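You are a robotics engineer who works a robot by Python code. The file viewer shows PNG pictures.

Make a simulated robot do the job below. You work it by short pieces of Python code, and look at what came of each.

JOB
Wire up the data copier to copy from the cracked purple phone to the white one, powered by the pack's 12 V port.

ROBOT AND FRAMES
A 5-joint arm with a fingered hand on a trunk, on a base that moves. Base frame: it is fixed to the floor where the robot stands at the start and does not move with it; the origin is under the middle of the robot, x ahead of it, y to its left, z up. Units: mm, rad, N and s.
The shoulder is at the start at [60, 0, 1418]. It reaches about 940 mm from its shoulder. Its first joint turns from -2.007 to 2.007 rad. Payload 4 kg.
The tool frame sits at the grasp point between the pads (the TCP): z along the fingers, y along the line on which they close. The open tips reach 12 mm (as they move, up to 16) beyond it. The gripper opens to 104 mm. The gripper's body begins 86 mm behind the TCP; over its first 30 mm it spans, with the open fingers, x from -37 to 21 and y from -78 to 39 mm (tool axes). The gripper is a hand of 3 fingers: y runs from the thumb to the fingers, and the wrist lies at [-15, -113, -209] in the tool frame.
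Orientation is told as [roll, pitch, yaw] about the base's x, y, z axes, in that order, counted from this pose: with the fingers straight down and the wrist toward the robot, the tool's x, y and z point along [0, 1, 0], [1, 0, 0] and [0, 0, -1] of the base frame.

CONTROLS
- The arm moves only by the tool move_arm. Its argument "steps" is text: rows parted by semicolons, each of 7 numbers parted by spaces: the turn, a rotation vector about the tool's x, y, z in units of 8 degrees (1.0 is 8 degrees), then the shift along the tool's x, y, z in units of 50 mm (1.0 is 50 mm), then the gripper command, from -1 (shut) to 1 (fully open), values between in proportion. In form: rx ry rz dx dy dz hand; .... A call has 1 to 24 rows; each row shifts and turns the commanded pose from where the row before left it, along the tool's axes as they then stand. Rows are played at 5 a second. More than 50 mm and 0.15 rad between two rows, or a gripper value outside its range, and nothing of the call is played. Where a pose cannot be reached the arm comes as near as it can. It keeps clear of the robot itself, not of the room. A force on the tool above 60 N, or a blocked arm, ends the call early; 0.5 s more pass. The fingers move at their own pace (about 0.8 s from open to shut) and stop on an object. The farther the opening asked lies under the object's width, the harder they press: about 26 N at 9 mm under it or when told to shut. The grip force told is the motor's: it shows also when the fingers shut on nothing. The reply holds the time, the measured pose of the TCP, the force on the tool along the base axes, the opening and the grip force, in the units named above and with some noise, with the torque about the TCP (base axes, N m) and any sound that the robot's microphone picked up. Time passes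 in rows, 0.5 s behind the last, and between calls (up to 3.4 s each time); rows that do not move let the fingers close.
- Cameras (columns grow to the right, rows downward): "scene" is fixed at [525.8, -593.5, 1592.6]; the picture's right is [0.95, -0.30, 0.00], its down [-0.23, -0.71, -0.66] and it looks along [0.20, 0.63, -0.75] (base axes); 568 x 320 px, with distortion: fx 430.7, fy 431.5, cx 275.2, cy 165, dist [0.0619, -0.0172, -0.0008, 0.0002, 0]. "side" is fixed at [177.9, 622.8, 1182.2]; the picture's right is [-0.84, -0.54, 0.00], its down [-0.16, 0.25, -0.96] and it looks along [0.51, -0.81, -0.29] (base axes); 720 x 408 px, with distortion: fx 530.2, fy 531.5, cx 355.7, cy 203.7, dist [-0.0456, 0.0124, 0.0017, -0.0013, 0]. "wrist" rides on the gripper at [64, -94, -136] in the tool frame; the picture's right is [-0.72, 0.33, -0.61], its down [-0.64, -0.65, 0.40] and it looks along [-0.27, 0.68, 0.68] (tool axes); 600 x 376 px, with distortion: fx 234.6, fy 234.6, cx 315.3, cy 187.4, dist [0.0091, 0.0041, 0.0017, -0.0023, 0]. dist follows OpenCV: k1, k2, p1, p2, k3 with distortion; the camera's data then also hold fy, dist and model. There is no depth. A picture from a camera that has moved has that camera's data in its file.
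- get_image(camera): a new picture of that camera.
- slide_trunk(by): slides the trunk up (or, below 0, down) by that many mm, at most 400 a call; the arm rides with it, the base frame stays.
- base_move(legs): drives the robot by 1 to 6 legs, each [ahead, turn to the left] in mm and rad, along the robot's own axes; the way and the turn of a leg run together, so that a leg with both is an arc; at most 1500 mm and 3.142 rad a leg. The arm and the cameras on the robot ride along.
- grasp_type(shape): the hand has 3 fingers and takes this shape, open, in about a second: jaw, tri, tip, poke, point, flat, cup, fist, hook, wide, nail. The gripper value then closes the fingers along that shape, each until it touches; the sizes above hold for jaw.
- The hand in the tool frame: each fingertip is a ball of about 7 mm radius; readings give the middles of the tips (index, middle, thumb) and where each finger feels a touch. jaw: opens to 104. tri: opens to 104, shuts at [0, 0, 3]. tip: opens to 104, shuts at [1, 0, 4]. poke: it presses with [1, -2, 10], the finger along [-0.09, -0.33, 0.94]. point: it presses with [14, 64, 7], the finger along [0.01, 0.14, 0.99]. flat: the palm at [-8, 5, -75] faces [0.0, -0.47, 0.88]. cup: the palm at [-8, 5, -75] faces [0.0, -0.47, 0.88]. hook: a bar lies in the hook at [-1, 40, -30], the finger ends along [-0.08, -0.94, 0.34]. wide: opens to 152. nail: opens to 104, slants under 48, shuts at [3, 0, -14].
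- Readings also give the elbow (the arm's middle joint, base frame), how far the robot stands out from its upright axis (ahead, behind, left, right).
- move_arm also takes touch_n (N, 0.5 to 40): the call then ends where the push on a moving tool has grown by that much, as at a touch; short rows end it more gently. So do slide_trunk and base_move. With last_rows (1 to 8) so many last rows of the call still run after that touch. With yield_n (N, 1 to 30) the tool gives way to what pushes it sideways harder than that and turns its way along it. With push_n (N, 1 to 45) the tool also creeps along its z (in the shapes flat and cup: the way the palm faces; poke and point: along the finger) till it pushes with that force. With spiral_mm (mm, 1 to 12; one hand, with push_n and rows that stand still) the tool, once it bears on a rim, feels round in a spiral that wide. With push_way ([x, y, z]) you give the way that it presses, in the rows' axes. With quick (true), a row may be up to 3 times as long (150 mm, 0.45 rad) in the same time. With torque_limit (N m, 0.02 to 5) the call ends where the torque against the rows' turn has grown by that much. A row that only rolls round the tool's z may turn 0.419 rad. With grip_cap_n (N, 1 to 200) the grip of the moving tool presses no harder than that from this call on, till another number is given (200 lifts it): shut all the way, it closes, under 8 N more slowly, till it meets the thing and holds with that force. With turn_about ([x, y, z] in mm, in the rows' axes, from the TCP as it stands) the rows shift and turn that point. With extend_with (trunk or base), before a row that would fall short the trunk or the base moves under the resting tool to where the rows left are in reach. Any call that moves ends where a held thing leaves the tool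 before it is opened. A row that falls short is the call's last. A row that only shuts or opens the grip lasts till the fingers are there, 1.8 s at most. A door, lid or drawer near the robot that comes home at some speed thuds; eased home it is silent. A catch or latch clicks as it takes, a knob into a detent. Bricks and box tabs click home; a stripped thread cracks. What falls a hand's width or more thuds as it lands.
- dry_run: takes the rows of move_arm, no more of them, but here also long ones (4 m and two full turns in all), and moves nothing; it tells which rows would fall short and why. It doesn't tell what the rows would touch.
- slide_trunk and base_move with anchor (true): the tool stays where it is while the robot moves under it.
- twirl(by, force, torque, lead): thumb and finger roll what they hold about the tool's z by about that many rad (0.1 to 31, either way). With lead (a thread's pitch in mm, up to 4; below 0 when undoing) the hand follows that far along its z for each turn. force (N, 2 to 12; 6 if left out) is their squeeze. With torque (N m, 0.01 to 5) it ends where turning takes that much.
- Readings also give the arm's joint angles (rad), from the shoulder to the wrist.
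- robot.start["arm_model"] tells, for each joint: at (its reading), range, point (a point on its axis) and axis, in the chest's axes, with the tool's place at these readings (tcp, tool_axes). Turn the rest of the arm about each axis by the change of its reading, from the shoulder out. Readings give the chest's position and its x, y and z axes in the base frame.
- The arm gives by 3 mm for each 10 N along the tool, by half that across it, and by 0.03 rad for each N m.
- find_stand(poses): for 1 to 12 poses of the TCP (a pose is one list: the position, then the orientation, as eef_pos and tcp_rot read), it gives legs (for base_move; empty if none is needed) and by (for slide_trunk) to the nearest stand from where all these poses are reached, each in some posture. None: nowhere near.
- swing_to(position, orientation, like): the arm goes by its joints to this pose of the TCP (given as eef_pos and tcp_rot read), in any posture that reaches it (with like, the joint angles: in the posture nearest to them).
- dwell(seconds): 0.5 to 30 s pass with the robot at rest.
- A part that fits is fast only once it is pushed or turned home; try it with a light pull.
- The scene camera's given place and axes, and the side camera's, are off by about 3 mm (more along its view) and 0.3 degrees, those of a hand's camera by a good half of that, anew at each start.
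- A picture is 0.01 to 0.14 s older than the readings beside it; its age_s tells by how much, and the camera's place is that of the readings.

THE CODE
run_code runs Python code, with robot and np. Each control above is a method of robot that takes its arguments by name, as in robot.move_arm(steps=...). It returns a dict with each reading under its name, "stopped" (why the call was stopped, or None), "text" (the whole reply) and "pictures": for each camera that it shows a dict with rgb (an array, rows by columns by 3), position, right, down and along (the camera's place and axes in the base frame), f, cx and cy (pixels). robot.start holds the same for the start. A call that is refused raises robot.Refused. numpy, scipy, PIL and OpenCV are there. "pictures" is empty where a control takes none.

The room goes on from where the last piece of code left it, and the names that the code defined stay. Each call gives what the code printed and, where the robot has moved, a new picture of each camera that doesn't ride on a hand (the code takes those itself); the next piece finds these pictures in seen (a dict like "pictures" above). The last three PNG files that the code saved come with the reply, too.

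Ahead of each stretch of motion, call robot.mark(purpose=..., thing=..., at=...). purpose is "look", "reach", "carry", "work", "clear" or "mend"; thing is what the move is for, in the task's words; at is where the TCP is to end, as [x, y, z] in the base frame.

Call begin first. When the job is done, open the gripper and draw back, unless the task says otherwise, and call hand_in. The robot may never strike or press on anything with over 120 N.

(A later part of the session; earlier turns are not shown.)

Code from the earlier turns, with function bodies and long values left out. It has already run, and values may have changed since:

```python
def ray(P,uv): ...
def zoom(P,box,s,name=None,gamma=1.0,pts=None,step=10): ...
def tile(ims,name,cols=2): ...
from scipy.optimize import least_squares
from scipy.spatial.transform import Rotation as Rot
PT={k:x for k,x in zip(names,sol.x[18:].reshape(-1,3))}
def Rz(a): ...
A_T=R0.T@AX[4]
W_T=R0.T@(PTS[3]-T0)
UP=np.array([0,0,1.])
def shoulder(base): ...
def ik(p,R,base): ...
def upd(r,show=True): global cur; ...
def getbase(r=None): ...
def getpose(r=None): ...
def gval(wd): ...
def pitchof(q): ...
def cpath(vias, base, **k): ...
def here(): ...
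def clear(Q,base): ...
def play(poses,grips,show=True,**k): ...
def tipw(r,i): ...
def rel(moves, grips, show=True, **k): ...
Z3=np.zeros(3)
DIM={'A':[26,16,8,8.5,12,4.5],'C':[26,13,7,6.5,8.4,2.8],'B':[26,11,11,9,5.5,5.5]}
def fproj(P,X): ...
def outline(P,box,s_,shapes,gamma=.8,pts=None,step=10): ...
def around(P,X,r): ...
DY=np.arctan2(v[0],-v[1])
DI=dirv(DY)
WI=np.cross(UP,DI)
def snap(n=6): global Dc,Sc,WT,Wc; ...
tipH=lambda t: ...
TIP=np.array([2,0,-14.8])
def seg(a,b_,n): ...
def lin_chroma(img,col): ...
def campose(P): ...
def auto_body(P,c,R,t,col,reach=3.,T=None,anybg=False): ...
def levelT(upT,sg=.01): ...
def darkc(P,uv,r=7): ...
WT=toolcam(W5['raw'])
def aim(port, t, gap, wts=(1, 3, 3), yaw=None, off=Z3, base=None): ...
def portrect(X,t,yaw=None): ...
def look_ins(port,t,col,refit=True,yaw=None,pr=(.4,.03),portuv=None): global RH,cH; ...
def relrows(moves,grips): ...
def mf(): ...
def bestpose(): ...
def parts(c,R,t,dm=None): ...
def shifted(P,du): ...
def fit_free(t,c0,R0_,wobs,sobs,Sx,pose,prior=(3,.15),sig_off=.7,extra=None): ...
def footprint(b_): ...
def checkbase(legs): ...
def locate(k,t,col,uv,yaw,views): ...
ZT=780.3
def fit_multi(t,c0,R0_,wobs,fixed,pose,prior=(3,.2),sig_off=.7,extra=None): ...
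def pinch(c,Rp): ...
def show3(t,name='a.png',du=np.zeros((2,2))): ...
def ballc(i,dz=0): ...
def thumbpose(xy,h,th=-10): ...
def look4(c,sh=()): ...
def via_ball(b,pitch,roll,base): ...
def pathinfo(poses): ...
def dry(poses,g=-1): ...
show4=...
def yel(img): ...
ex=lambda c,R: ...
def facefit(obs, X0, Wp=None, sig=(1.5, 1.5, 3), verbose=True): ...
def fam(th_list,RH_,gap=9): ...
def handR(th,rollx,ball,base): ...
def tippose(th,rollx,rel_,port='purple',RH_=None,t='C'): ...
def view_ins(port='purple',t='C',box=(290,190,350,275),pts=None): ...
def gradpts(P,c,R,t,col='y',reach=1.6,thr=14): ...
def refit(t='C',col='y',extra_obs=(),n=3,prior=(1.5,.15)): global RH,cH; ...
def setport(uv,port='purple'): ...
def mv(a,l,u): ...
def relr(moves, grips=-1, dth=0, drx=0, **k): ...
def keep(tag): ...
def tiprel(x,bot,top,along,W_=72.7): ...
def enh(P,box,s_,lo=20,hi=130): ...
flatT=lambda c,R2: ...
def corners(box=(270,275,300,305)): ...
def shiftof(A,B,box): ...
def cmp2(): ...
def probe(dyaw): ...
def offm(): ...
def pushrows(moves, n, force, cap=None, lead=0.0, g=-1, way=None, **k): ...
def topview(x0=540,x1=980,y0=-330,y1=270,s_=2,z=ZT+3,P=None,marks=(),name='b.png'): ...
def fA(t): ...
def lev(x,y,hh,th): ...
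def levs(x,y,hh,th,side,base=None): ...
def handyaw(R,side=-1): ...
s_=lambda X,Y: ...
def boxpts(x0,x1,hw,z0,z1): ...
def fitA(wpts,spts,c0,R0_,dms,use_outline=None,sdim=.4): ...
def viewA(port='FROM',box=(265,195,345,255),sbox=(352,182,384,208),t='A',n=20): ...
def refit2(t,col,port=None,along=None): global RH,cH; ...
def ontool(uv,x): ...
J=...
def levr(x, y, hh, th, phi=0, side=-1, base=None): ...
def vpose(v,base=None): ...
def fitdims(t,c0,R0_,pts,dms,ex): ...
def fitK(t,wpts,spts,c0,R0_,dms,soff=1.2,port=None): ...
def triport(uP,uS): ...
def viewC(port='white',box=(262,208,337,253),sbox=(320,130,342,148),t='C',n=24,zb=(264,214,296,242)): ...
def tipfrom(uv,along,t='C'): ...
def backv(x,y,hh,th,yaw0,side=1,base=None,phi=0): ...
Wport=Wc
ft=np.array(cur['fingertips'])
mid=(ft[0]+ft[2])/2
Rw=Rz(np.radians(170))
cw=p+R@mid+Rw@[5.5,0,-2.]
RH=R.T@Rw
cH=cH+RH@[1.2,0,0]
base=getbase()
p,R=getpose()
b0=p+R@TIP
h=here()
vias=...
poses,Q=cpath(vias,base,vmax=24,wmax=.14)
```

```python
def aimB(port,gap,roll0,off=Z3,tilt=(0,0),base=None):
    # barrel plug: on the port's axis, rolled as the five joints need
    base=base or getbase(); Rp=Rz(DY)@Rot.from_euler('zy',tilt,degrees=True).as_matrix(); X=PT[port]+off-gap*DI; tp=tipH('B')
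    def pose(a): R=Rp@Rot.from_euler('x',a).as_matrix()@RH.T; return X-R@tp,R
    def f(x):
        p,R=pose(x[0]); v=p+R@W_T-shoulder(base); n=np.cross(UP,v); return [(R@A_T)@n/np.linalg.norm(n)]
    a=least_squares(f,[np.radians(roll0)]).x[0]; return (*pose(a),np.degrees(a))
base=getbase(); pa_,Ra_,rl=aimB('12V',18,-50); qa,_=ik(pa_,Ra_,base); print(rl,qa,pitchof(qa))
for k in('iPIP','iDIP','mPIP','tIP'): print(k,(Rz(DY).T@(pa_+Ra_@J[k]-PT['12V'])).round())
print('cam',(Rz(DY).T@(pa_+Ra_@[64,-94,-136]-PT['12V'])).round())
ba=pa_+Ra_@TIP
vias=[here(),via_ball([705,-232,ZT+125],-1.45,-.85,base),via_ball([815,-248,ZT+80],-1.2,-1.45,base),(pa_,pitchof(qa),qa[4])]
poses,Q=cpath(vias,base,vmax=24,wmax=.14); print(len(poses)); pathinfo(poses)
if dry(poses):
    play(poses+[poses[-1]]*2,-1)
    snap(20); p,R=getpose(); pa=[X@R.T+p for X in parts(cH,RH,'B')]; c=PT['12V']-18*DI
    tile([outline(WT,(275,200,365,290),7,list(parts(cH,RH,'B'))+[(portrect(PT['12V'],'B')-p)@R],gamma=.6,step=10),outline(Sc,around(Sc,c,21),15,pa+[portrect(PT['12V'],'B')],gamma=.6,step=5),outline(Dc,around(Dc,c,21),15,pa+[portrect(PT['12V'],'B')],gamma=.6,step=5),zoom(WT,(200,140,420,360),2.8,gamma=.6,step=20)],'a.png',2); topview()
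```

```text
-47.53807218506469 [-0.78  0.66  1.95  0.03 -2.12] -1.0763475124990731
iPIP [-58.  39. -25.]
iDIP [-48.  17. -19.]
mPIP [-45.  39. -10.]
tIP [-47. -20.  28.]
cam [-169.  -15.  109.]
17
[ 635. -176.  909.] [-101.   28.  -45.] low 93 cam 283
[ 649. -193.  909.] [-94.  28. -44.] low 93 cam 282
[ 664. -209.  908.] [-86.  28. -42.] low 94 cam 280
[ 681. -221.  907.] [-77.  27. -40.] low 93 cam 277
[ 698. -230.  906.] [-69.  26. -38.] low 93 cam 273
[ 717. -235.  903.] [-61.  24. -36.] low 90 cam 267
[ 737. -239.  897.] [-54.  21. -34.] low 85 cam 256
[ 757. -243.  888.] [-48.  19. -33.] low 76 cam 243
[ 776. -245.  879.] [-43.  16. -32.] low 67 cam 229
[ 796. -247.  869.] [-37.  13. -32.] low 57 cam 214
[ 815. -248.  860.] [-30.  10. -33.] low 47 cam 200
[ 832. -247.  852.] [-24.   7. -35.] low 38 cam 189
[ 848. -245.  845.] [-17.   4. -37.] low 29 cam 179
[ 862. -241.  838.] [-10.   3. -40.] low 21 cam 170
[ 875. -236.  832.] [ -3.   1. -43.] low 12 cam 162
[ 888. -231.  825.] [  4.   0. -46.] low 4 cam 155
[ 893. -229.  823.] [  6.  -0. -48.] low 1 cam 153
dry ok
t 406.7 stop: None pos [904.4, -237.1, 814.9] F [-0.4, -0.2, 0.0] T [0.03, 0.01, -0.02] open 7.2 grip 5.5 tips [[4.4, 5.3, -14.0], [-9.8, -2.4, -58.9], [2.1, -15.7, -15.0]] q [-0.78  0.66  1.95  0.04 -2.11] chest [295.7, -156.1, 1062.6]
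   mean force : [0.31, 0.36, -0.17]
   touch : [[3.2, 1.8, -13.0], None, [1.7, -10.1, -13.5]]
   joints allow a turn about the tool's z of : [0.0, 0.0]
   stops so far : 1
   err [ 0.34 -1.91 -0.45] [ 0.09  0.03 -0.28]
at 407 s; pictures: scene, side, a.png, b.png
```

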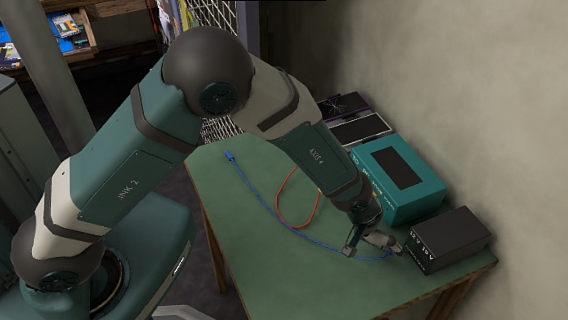

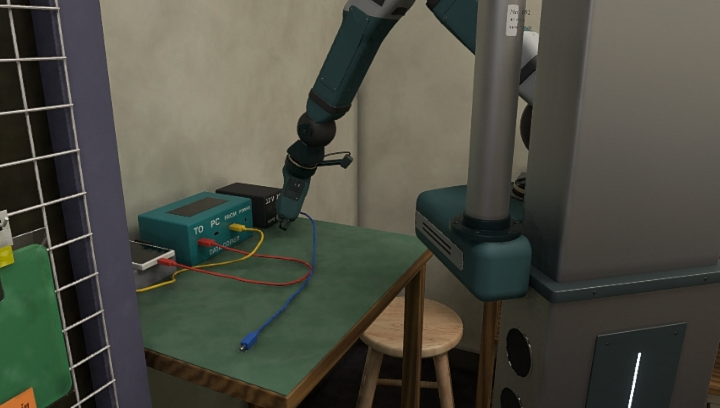

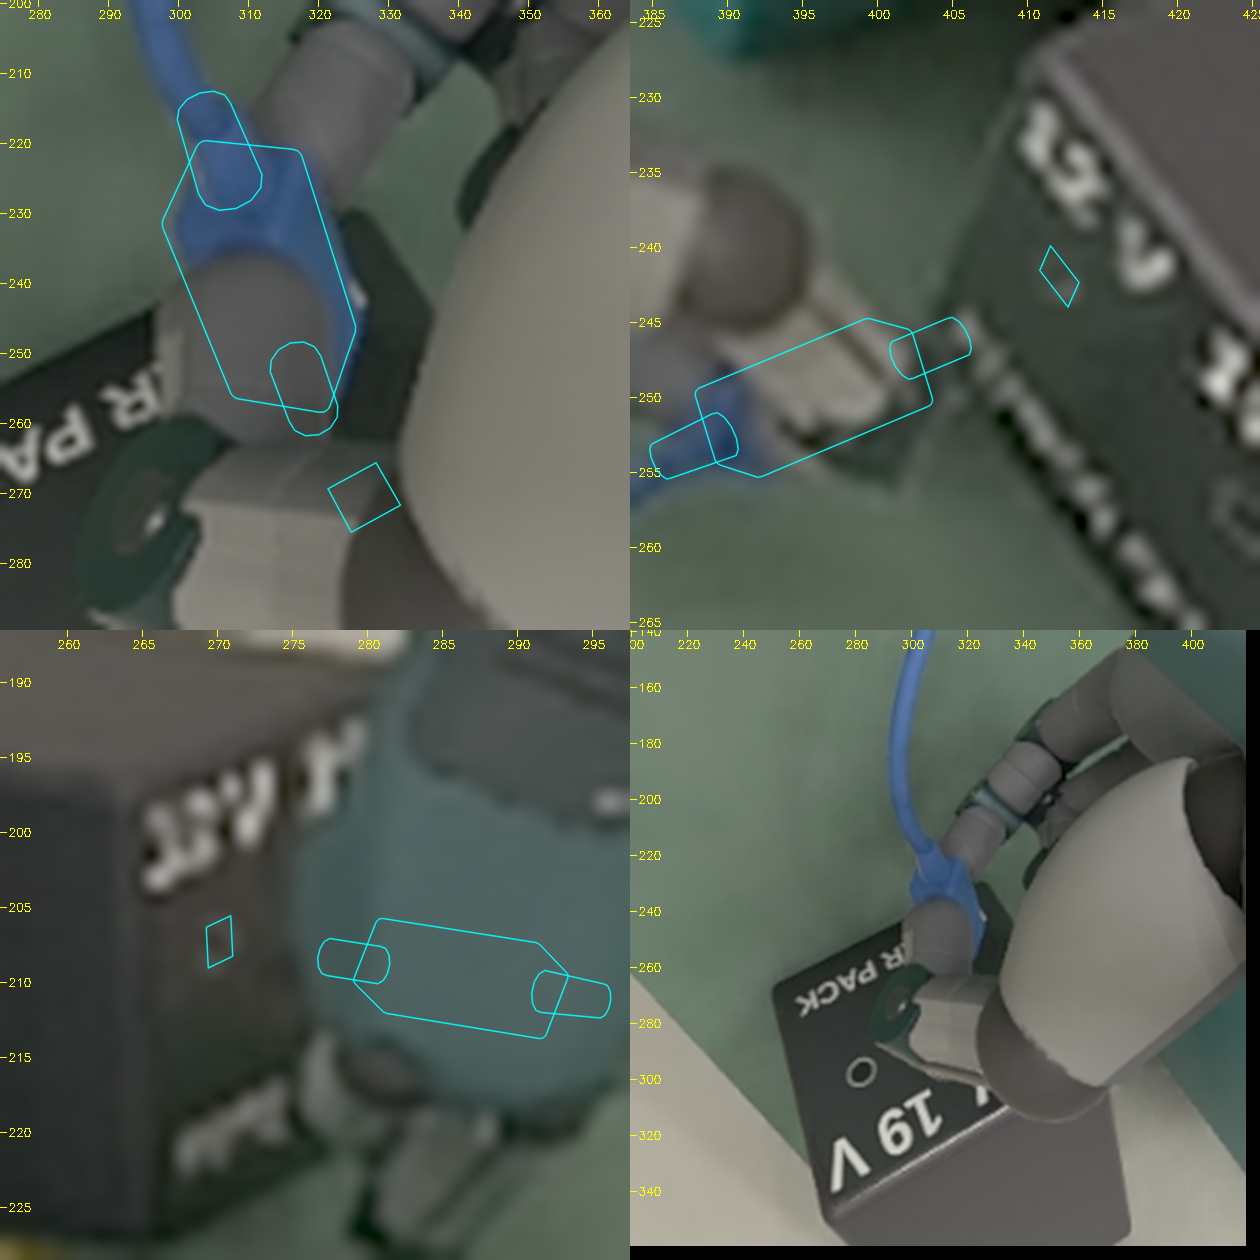

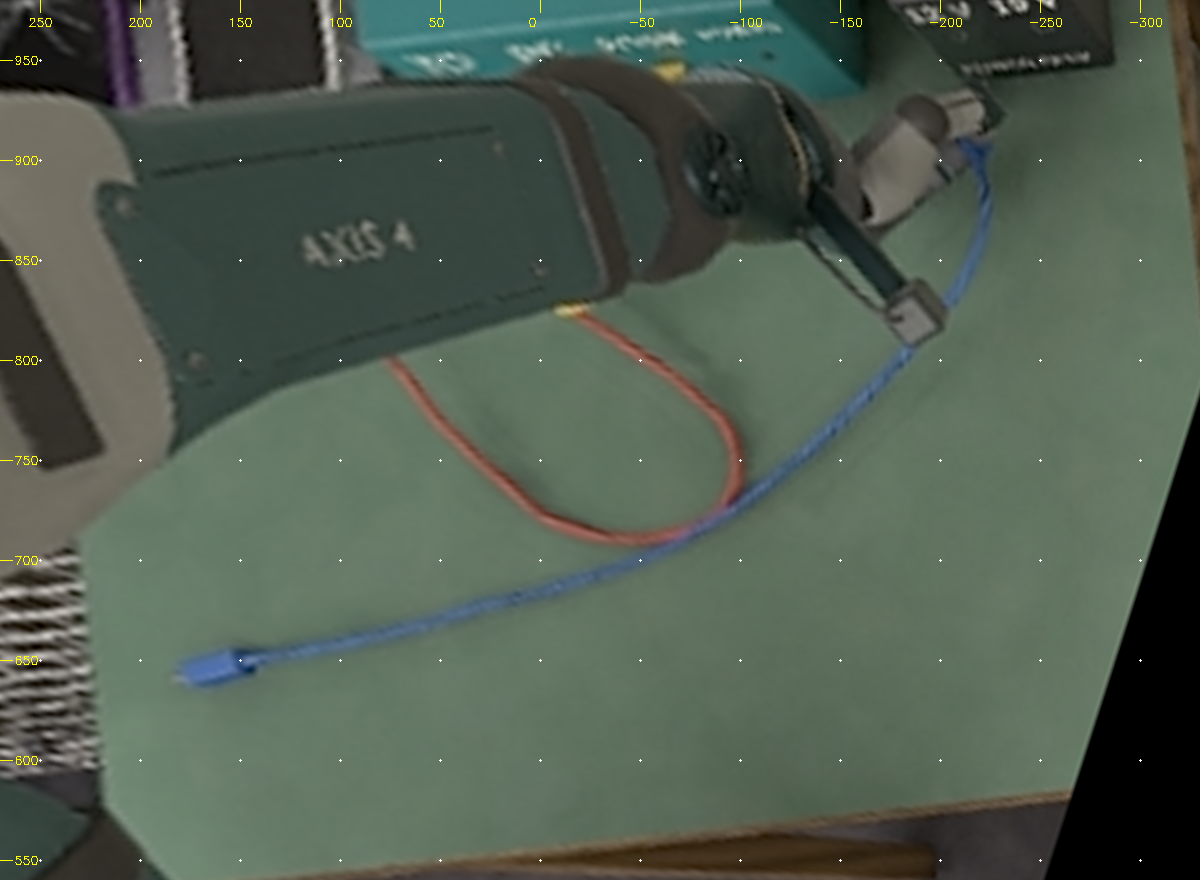

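```python
snap(40); W1B=WT; cur1B=cur; Sc1B=Sc
tile([zoom(WT,(288,205,338,265),15,gamma=.6,step=5),enh(WT,(288,205,338,265),15,15,130)],'a.png',2)
tile([zoom(WT,(240,220,350,365),6,gamma=.55,step=10),zoom(Wport,(160,85,240,185),8.5,gamma=.55,step=10)],'b.png',2)
tile([enh(Sc,(392,228,432,268),15,20,110),zoom(WT,(270,285,296,311),23,gamma=.55,step=2)],'c.png',2)
```

```text
at 407 s; pictures: a.png, b.png, c.png
```

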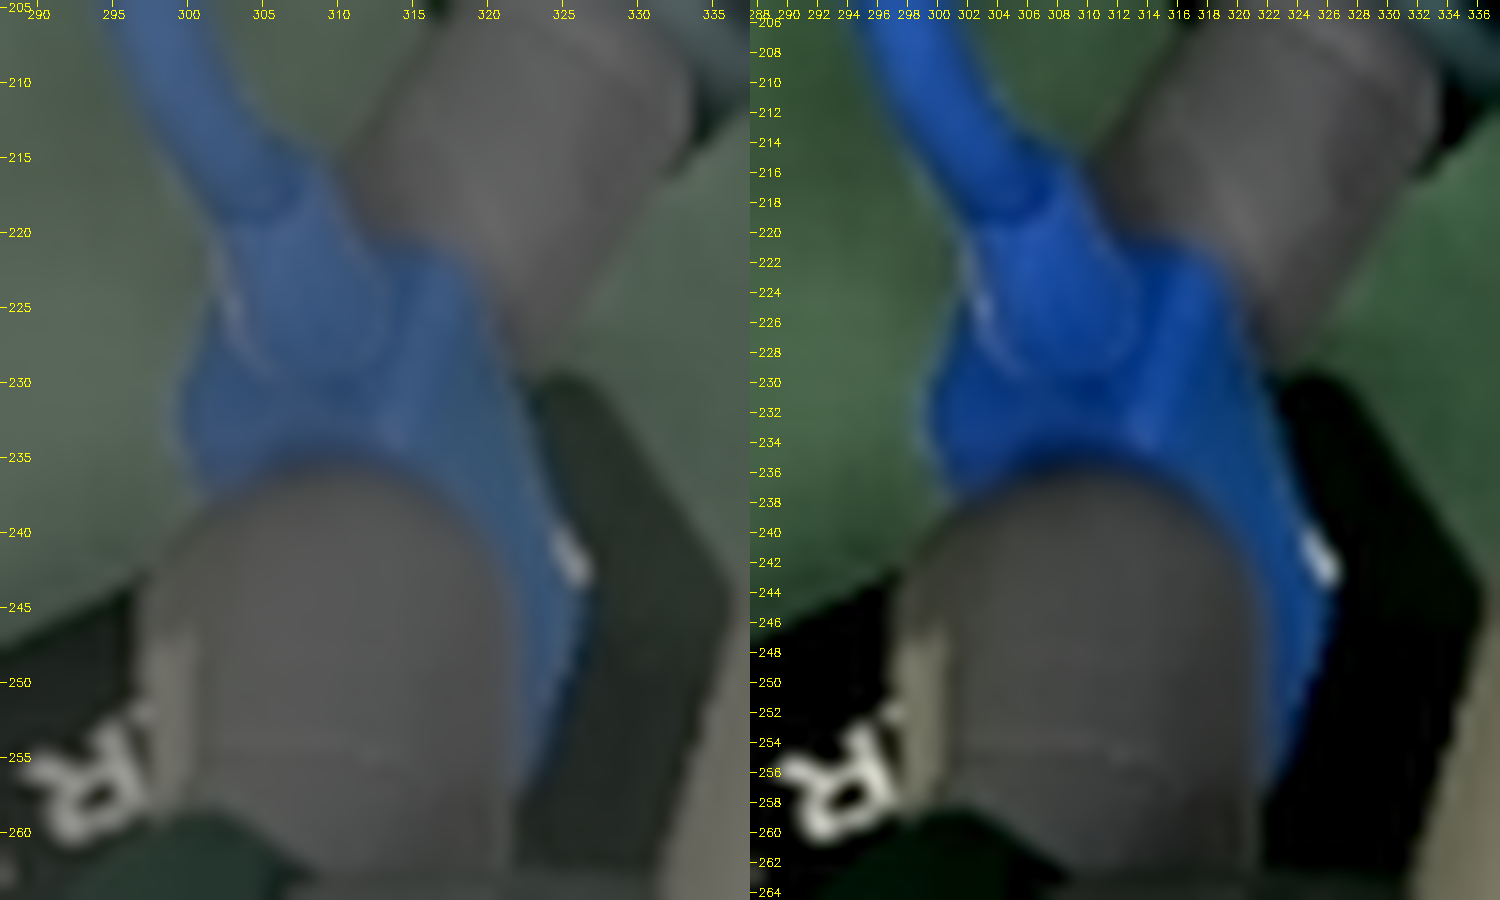

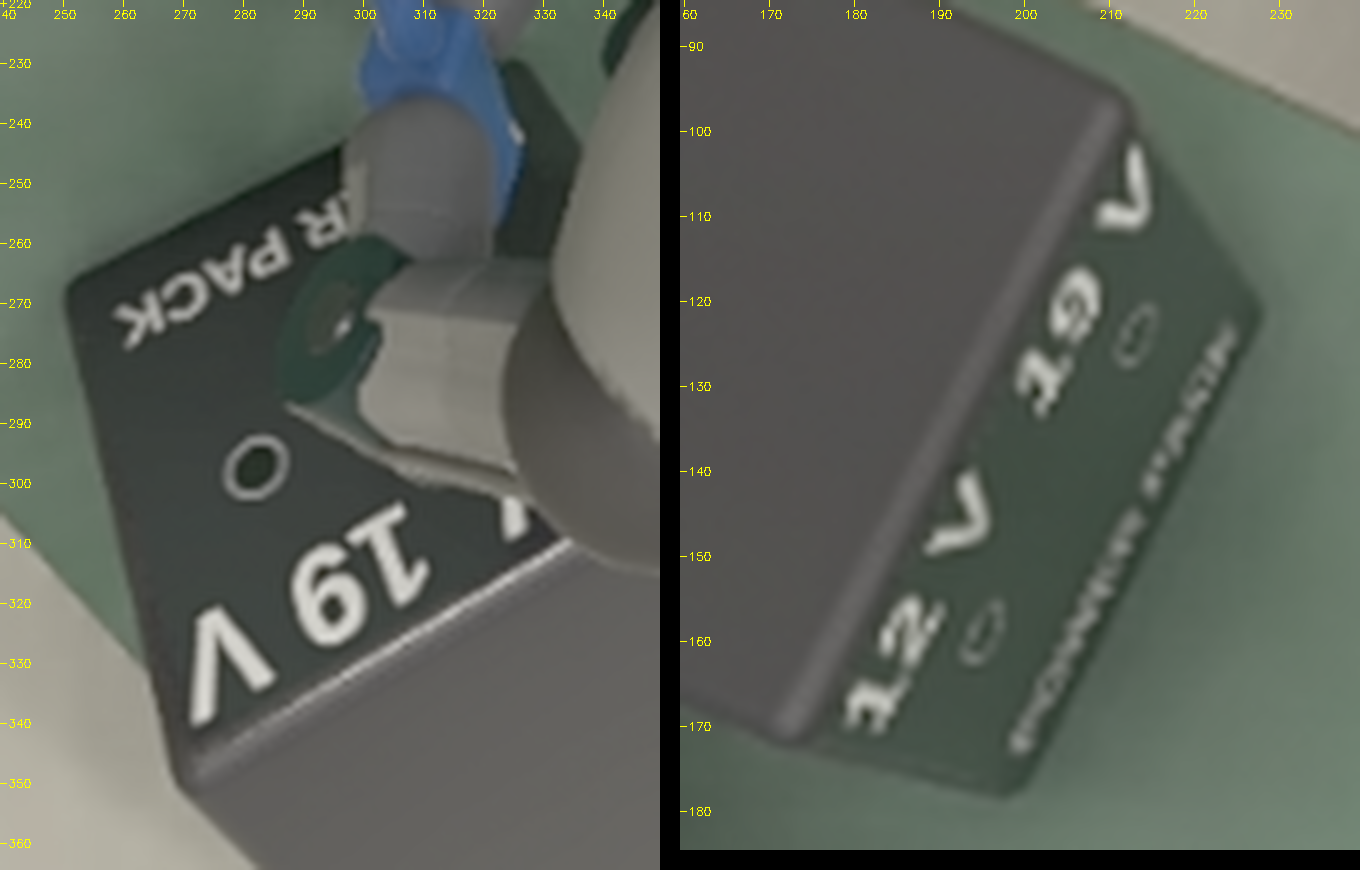

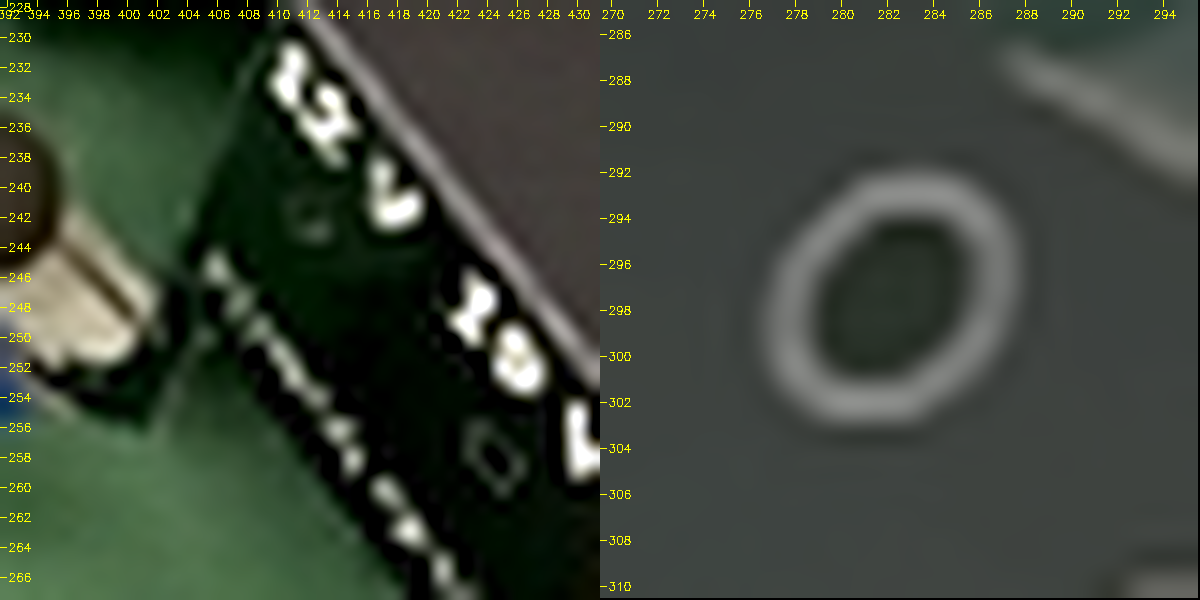

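```python
p,R=getpose()
def wray(P,uv,T=None):
    o,d_=ray(P,np.array(uv,float)); return (o,d_) if T is None else (T[0]+T[1]@o,T[1]@d_)
def mid3(rays):
    A=sum(np.eye(3)-np.outer(d_,d_) for o,d_ in rays); b_=sum((np.eye(3)-np.outer(d_,d_))@o for o,d_ in rays); X=np.linalg.solve(A,b_)
    return X,[np.linalg.norm((np.eye(3)-np.outer(d_,d_))@(X-o)).round(2) for o,d_ in rays]
r19=[wray(WT,(282.2,297.5),(p,R)),wray(Wport,(213.0,124.2)),wray(Sc,(424.3,257.9))]
X19,res=mid3(r19); print('19V',X19,res,mid3(r19[1:]),mid3([r19[0],r19[2]]),mid3(r19[:2]))
X12,res=mid3([wray(Wport,(195.1,159.0)),wray(Sc,(412.1,241.8))]); print('12V',X12,res,'offset',Rz(DY).T@(X12-mid3(r19[1:])[0]))
def onface(r_,X): o,d_=r_; return o+d_*((X-o)@DI)/(d_@DI)
for P,a,b_ in((Wport,(195.1,159.0),(213.0,124.2)),(Sc,(412.1,241.8),(424.3,257.9))): print('offset on face',Rz(DY).T@(onface(wray(P,a),X19)-onface(wray(P,b_),X19)))
for uv in((249.5,266.8),(326.5,228.0),(269.3,350.0)): print('corner',Rz(DY).T@(onface(wray(WT,uv,(p,R)),X19)-onface(r19[0],X19)),onface(wray(WT,uv,(p,R)),X19)[2]-ZT)
print('view',Rz(DY).T@r19[0][1])
def fitB(wpts,c0,R0_,dms,extra=None):
    ft=np.array(cur['fingertips']); mid=(ft[0]+ft[2])/2
    def f(x):
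        c=c0+x[:3]; Rr_=R0_@Rot.from_rotvec(x[3:6]).as_matrix(); L=dms[0]+x[6]; Wd=dms[1]+x[7]
        def K(k):
            if k=='s0': return c+Rr_@[-L/2,0,0]
            if k=='s1': return c+Rr_@[-L/2-10-x[8],0,0]
            if k=='tip': return c+Rr_@[L/2+dms[3],0,0]
            return c+Rr_@[(L/2-.2)*(1 if k[0]=='b' else -1),(Wd/2-.2)*(1 if k[2]=='L' else -1),(Wd/2-.2)*(1 if k[1]=='T' else -1)]
        r=list(x[:3]/3)+list(x[3:6]/.15)+[x[6]/1.,x[7]/.4,x[8]/1.,Rr_[:,1]@(c-mid)/.6]
        for k,uv in wpts.items(): r+=list((fproj(WT,K(k)[None])[0]-uv)/.5)
        if extra: r+=extra(K)
        return np.array(r)
    so=least_squares(f,np.zeros(9),x_scale=np.r_[1,1,1,.05,.05,.05,.3,.3,.3]); x=so.x; sd=np.sqrt(np.diag(np.linalg.inv(so.jac.T@so.jac)))
    c=c0+x[:3]; Rr_=R0_@Rot.from_rotvec(x[3:6]).as_matrix(); dm=list(dms); dm[0]+=x[6]; dm[1]+=x[7]; dm[2]=dm[1]; p,R=getpose()
    print('ypr(port)',np.degrees(Rot.from_matrix(Rz(DY).T@R@Rr_).as_euler('ZYX')).round(1),'sd',sd[:3].round(1),np.degrees(sd[3:6]).round(1),'dims',np.round(dm,1),'pinch',(Rr_.T@(mid-c)).round(1),'rms',np.sqrt((so.fun**2).mean()).round(2))
    return c,Rr_,dm
wp={'rTL':(318.3,221.0),'rTR':(314.0,234.3),'rBR':(299.0,232.3),'bTL':(326.9,244.5),'bTR':(322.3,258.3),'s0':(308.3,225.0),'s1':(305.0,216.8)}
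c1,R1,dm1=fitB(wp,cH,RH,[27.5,11,11,9,5.5,5.5])
print('tip old',Rz(DY).T@(p+R@tipH('B')-X12),'tip new',Rz(DY).T@(p+R@(c1+R1@[dm1[0]/2+9,0,0])-X12))
tile([outline(WT,(288,205,338,265),12,parts(c1,R1,'B',dm1),gamma=.6,step=5),outline(Sc,(380,232,420,268),16,[X@R.T+p for X in parts(c1,R1,'B',dm1)],gamma=.6,step=5)],'a.png',2)
```

```text
19V [ 944.98 -267.69  825.46] [np.float64(0.79), np.float64(0.65), np.float64(1.15)] (array([ 946.11, -267.37,  822.17]), [np.float64(0.22), np.float64(0.22)]) (array([ 944.22, -268.19,  826.21]), [np.float64(0.86), np.float64(0.86)]) (array([ 944.78, -267.23,  826.44]), [np.float64(0.3), np.float64(0.3)])
12V [ 941.81 -227.54  822.48] [np.float64(0.14), np.float64(0.14)] offset [ 0.17 40.07  0.3 ]
offset on face [ 0.   39.49  0.54]
offset on face [-0.   39.79  0.75]
corner [ -0.   -18.28 -41.94] 4.136012178120154
corner [  0.    58.62 -41.46] 4.6181355565770446
corner [ -0.   -18.04  28.66] 74.73740374663703
view [ 0.84 -0.12 -0.52]
ypr(port) [  0.7   2.  -47.8] sd [0.5 0.6 0.8] [1.6 1.  1.4] dims [28.1 11.1 11.1  9.   5.5  5.5] pinch [-6.  -0.   0.5] rms 0.71
tip old [-19.29  -2.97   1.46] tip new [-20.4   -1.79   1.55]
at 407 s; pictures: a.png
```

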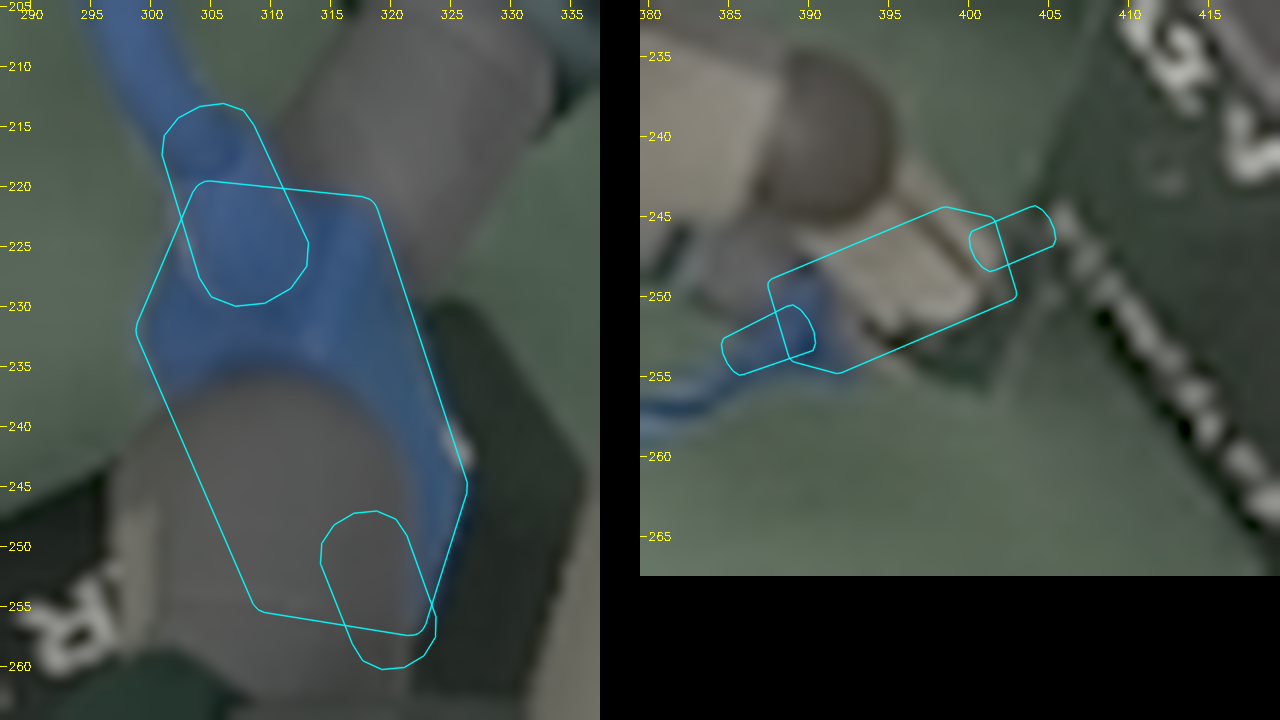

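```python
cH,RH,DIM['B']=c1,R1,dm1
OFF12=39.9*WI+.2*UP
def ringc(uv0):
    # centre of the bright ring of the 19 V port
    L_=WT['f32'].mean(-1); u=np.array(uv0,float)
    for it in range(6):
        x0,y0=np.round(u).astype(int); yy,xx=np.mgrid[y0-8:y0+9,x0-8:x0+9]; sub=L_[yy,xx]; m=np.hypot(xx-u[0],yy-u[1])<7.6
        bg=np.percentile(sub[m],25); w_=np.clip(sub-bg-.25*(np.percentile(sub[m],92)-bg),0,None)*m; w_=np.minimum(w_,np.percentile(w_[w_>0],50))
        u=np.array([(w_*xx).sum(),(w_*yy).sum()])/w_.sum()
    return u
def port12(uv0=None):
    p,R=getpose(); u=ringc(fproj(WT,((PT['12V']-OFF12-p)@R)[None])[0] if uv0 is None else uv0)
    X=onface(wray(WT,u,(p,R)),X19)+OFF12; PT['12V']=X; e=Rz(DY).T@(p+R@tipH('B')-X); print('ring',u.round(1),'port',X.round(1),'tip rel',e.round(1)); return e
e_=port12((282.2,297.5))
robot.mark(purpose='work',thing='blue power lead into the 12 V port',at=(getpose()[0]+28*DI).round().tolist())
da=-5-e_[0]
pushrows([[da*.3,-e_[1]*.5,-e_[2]*.5],[da*.4,-e_[1]*.5,-e_[2]*.5],[da*.3,0,0]],3,None)
snap(30); e_=port12()
def viewB(port,box=(262,215,342,305),sc=None):
    p,R=getpose(); pa=[X@R.T+p for X in parts(cH,RH,'B')]; c=PT[port]-10*DI
    tile([outline(WT,box,7,list(parts(cH,RH,'B'))+[(portrect(PT[port],'B')-p)@R],gamma=.6,step=10),zoom(WT,box,7,gamma=.6,step=10),outline(Sc,around(Sc,c,20),14,pa+[portrect(PT[port],'B')],gamma=.6,step=5),outline(Dc,around(Dc,c,20),14,pa+[portrect(PT[port],'B')],gamma=.6,step=5)],'a.png',2)
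viewB('12V')
```

```text
ring [282.3 297.4] port [ 940.5 -227.8  826.5] tip rel [-19.1  -1.7  -2.5]
off 0.09
t 408.0 stop: None pos [918.3, -231.4, 816.2] F [-0.6, -0.3, -0.9] T [-0.01, 0.01, -0.03] open 7.2 grip 5.6 tips [[4.4, 5.3, -14.0], [-9.8, -2.4, -58.9], [2.1, -15.7, -15.0]] q [-0.78  0.68  1.9   0.07 -2.12] chest [295.6, -156.1, 1062.6]
   mean force : [-0.09, 0.18, -0.43]
   touch : [[2.9, 2.1, -13.8], None, [1.3, -9.6, -12.7]]
   joints allow a turn about the tool's z of : [0.0, 0.0]
   stops so far : 1
ring [272.6 287.1] port [ 940.3 -225.7  826. ] tip rel [-4.6  0.5 -0.6]
at 408 s; pictures: scene, side, a.png
```

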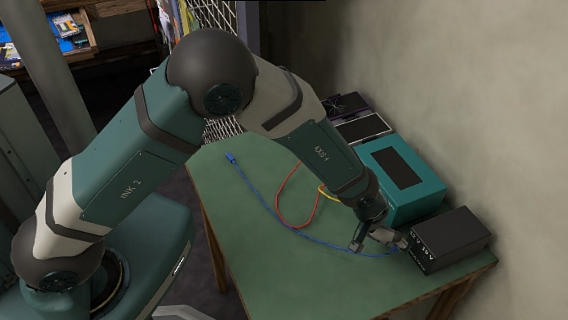

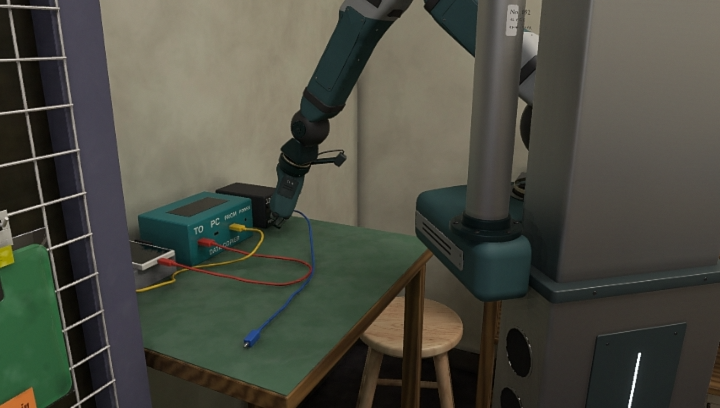

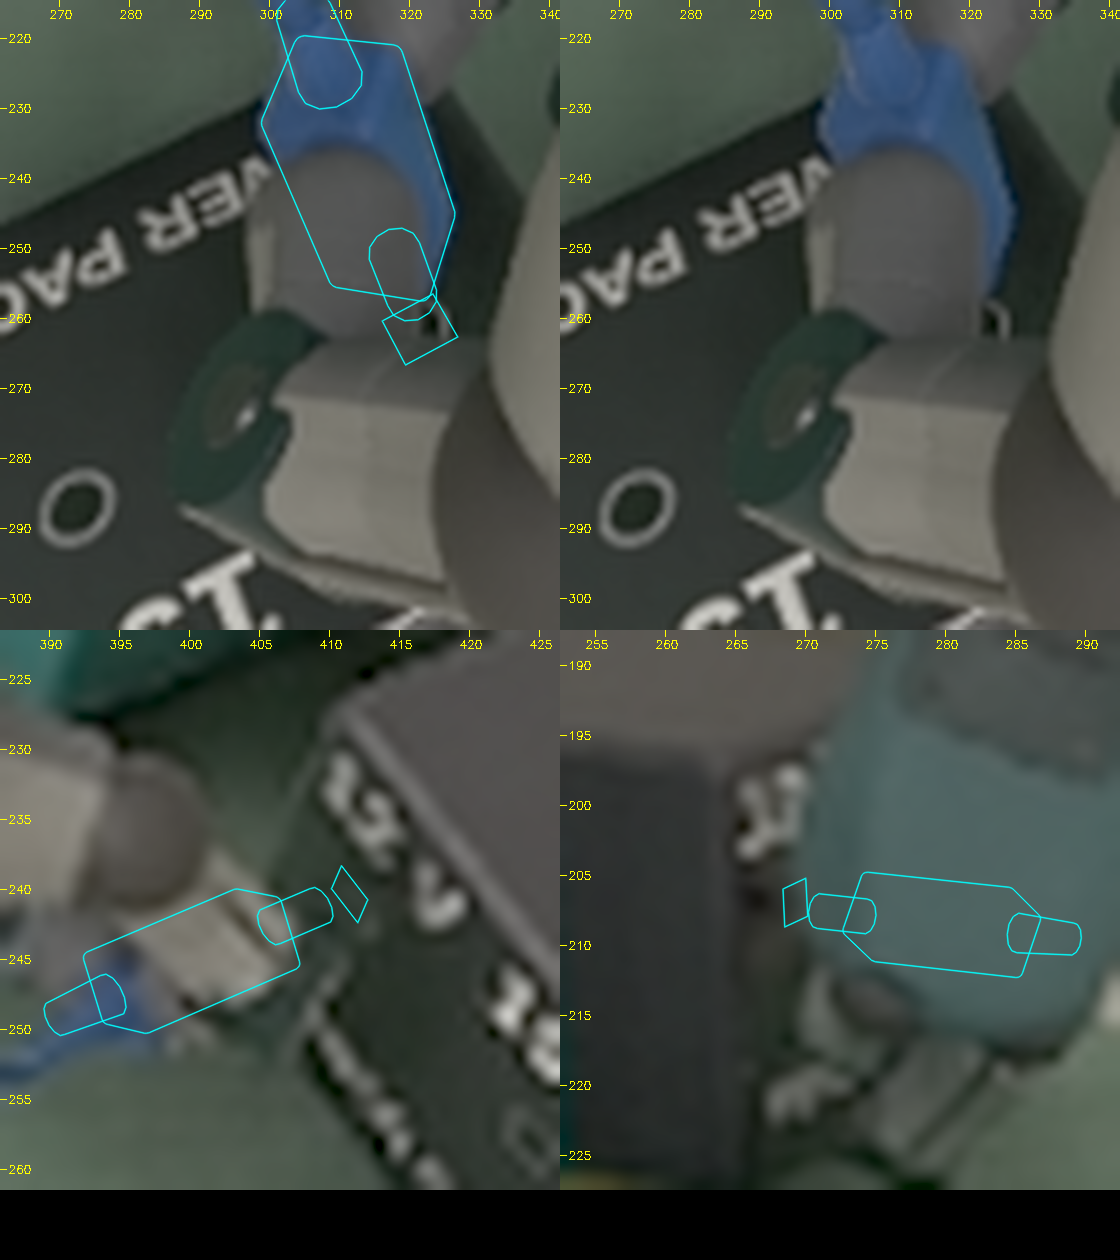

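```python
p,R=getpose()
def circ(X,r): return np.array([X+r*np.cos(a)*WI+r*np.sin(a)*UP for a in np.linspace(0,6.28,32)])
X19n=PT['12V']-OFF12
tile([outline(WT,(308,248,334,274),23,[(circ(PT['12V'],r_)-p)@R for r_ in(4.0,)],gamma=.55,step=2),zoom(WT,(308,248,334,274),23,gamma=.55,step=2),outline(WT,(260,274,286,300),23,[(circ(X19n,r_)-p)@R for r_ in(4.0,)],gamma=.55,step=2)],'a.png',3)
M=R.T@Rz(DY); X0=tipH('B'); print(fproj(WT,X0[None]),[(fproj(WT,(X0+M@e)[None])-fproj(WT,X0[None])).round(2) for e in np.eye(3)])
```

```text
[[320.31 256.98]] [array([[0.27, 0.77]]), array([[ 1.18, -0.62]]), array([[0.55, 0.98]])]
at 408 s; pictures: a.png
```

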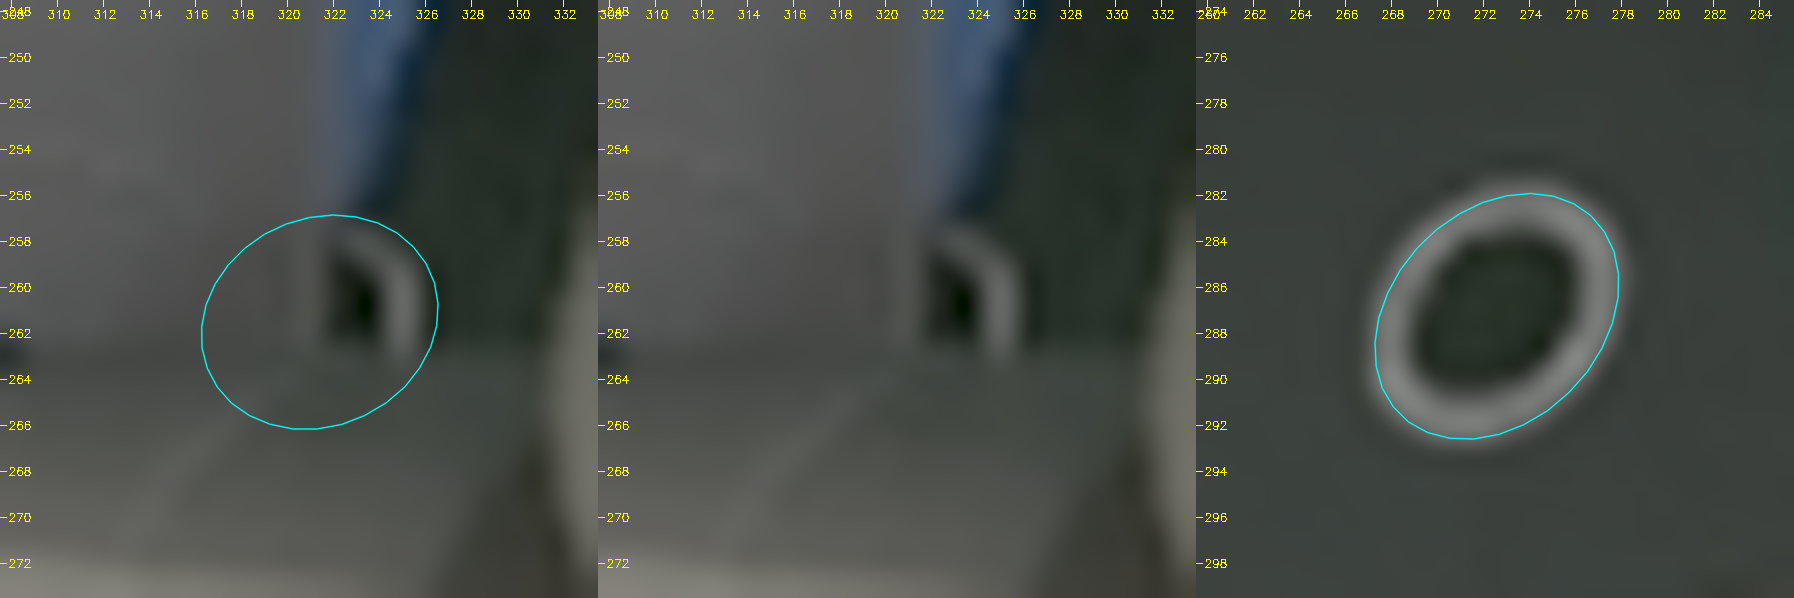

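```python
OFF12=39.15*WI+.2*UP
pushrows([[.6,-.7,.3],[.8,-.5,.2]]+[[1,0,0]]*9,0,None,touch_n=2.0)
snap(30); e_=port12(); viewB('12V')
```

```text
off 0.0
t 410.5 stop: stopped in row 10: the force on the tool changed by as much as was asked; the commanded pose now lies on the row's line, as far along as the tool got pos [923.6, -233.6, 817.4] F [-1.1, 0.3, 0.4] T [-0.01, 0.01, 0.0] open 6.7 grip 6.8 tips [[4.5, 6.9, -12.3], [-9.8, -2.4, -58.9], [2.2, -14.9, -15.4]] q [-0.78  0.69  1.88  0.08 -2.12] chest [295.5, -156.1, 1062.6]
   touch : [[2.2, 1.8, -12.6], None, [1.1, -10.0, -13.3]]
   joints allow a turn about the tool's z of : [0.0, 0.0]
   stops so far : 1
   stopped in row 10 : the force on the tool changed by as much as was asked; the commanded pose now lies on the row's line, as far along as the tool got
ring [270.7 281.4] port [ 940.6 -228.4  825.7] tip rel [0.4 0.5 0.8]
at 410 s; pictures: scene, side, a.png
```

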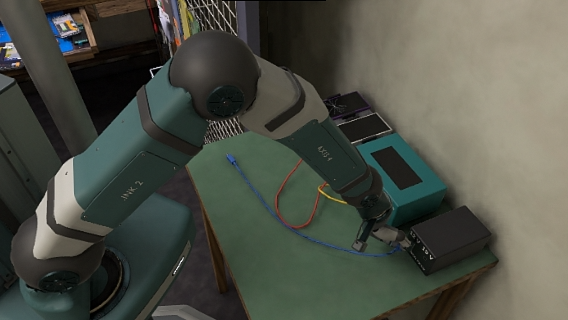

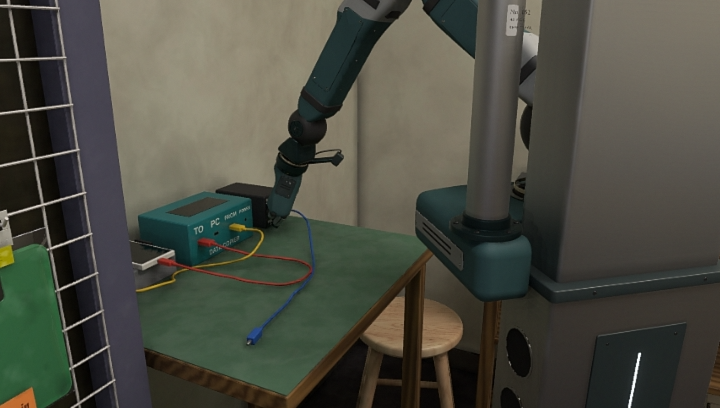

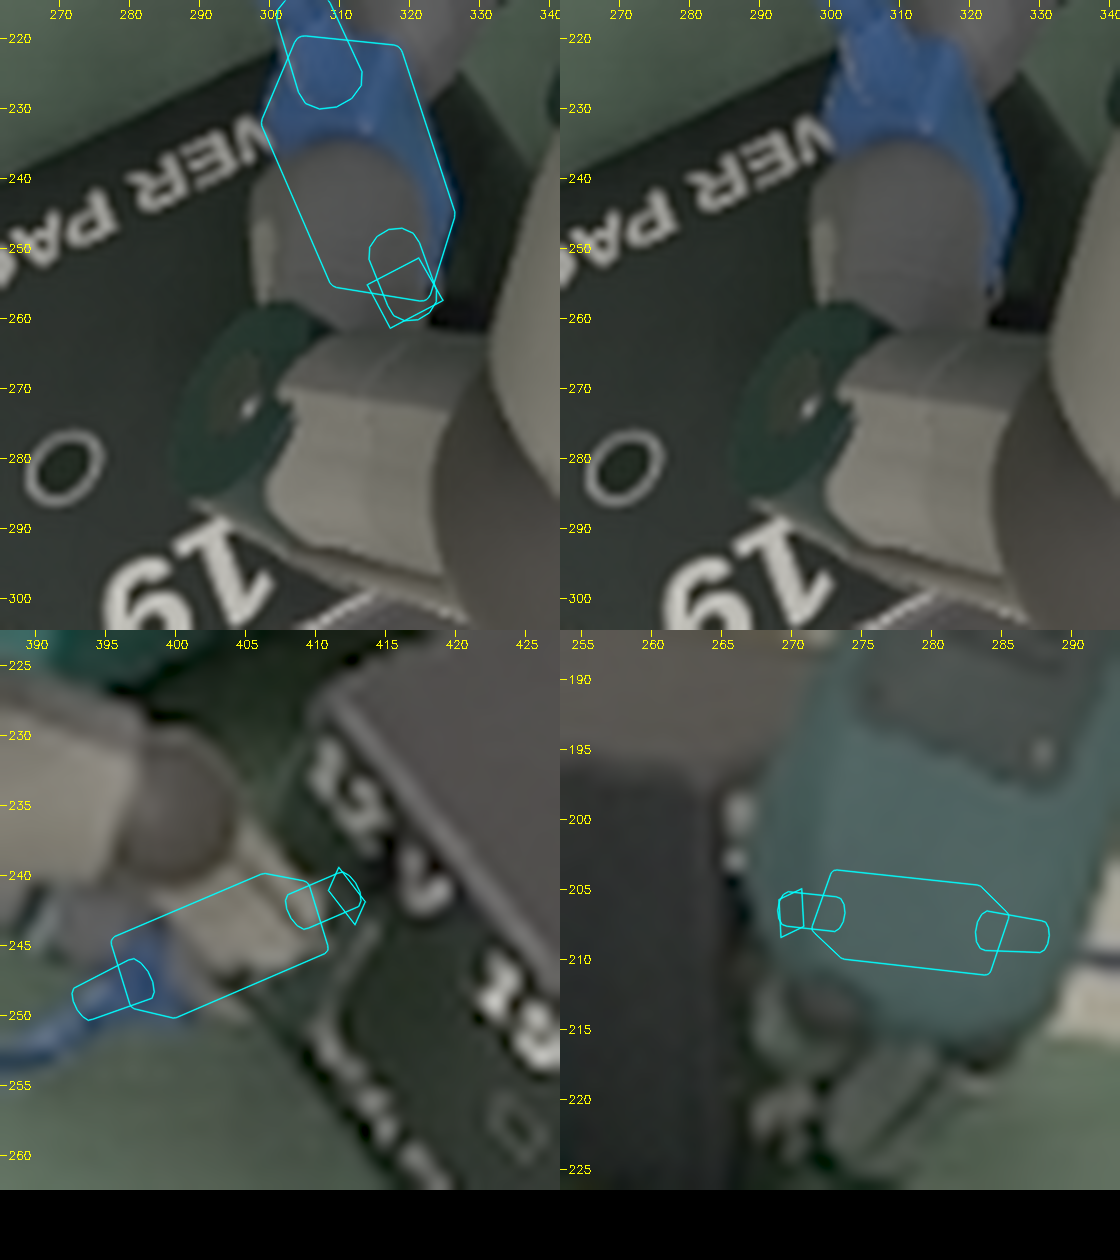

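```python
pushrows([[0,-.25,-.3],[0,-.2,-.3]],6,5,cap=20)
snap(30); e_=port12(); viewB('12V'); print(mf())
```

```text
off 0.05
t 412.3 stop: None pos [926.5, -233.7, 817.6] F [-2.7, 0.2, 0.1] T [0.01, -0.01, 0.0] open 4.5 grip 20.2 tips [[5.5, 7.8, -12.9], [-9.8, -2.4, -58.9], [2.1, -13.9, -14.9]] q [-0.78  0.7   1.87  0.08 -2.12] chest [295.3, -156.1, 1062.6]
   mean force : [-3.56, -0.12, 0.6]
   touch : [[1.3, 3.1, -10.0], None, [1.1, -8.7, -9.7]]
   joints allow a turn about the tool's z of : [0.0, 0.0]
   stops so far : 1
ring [270.  279.1] port [ 940.6 -228.4  826.1] tip rel [3.2 0.  0.7]
[-3.55  0.28  0.6 ]
at 412 s; pictures: scene, side, a.png
```

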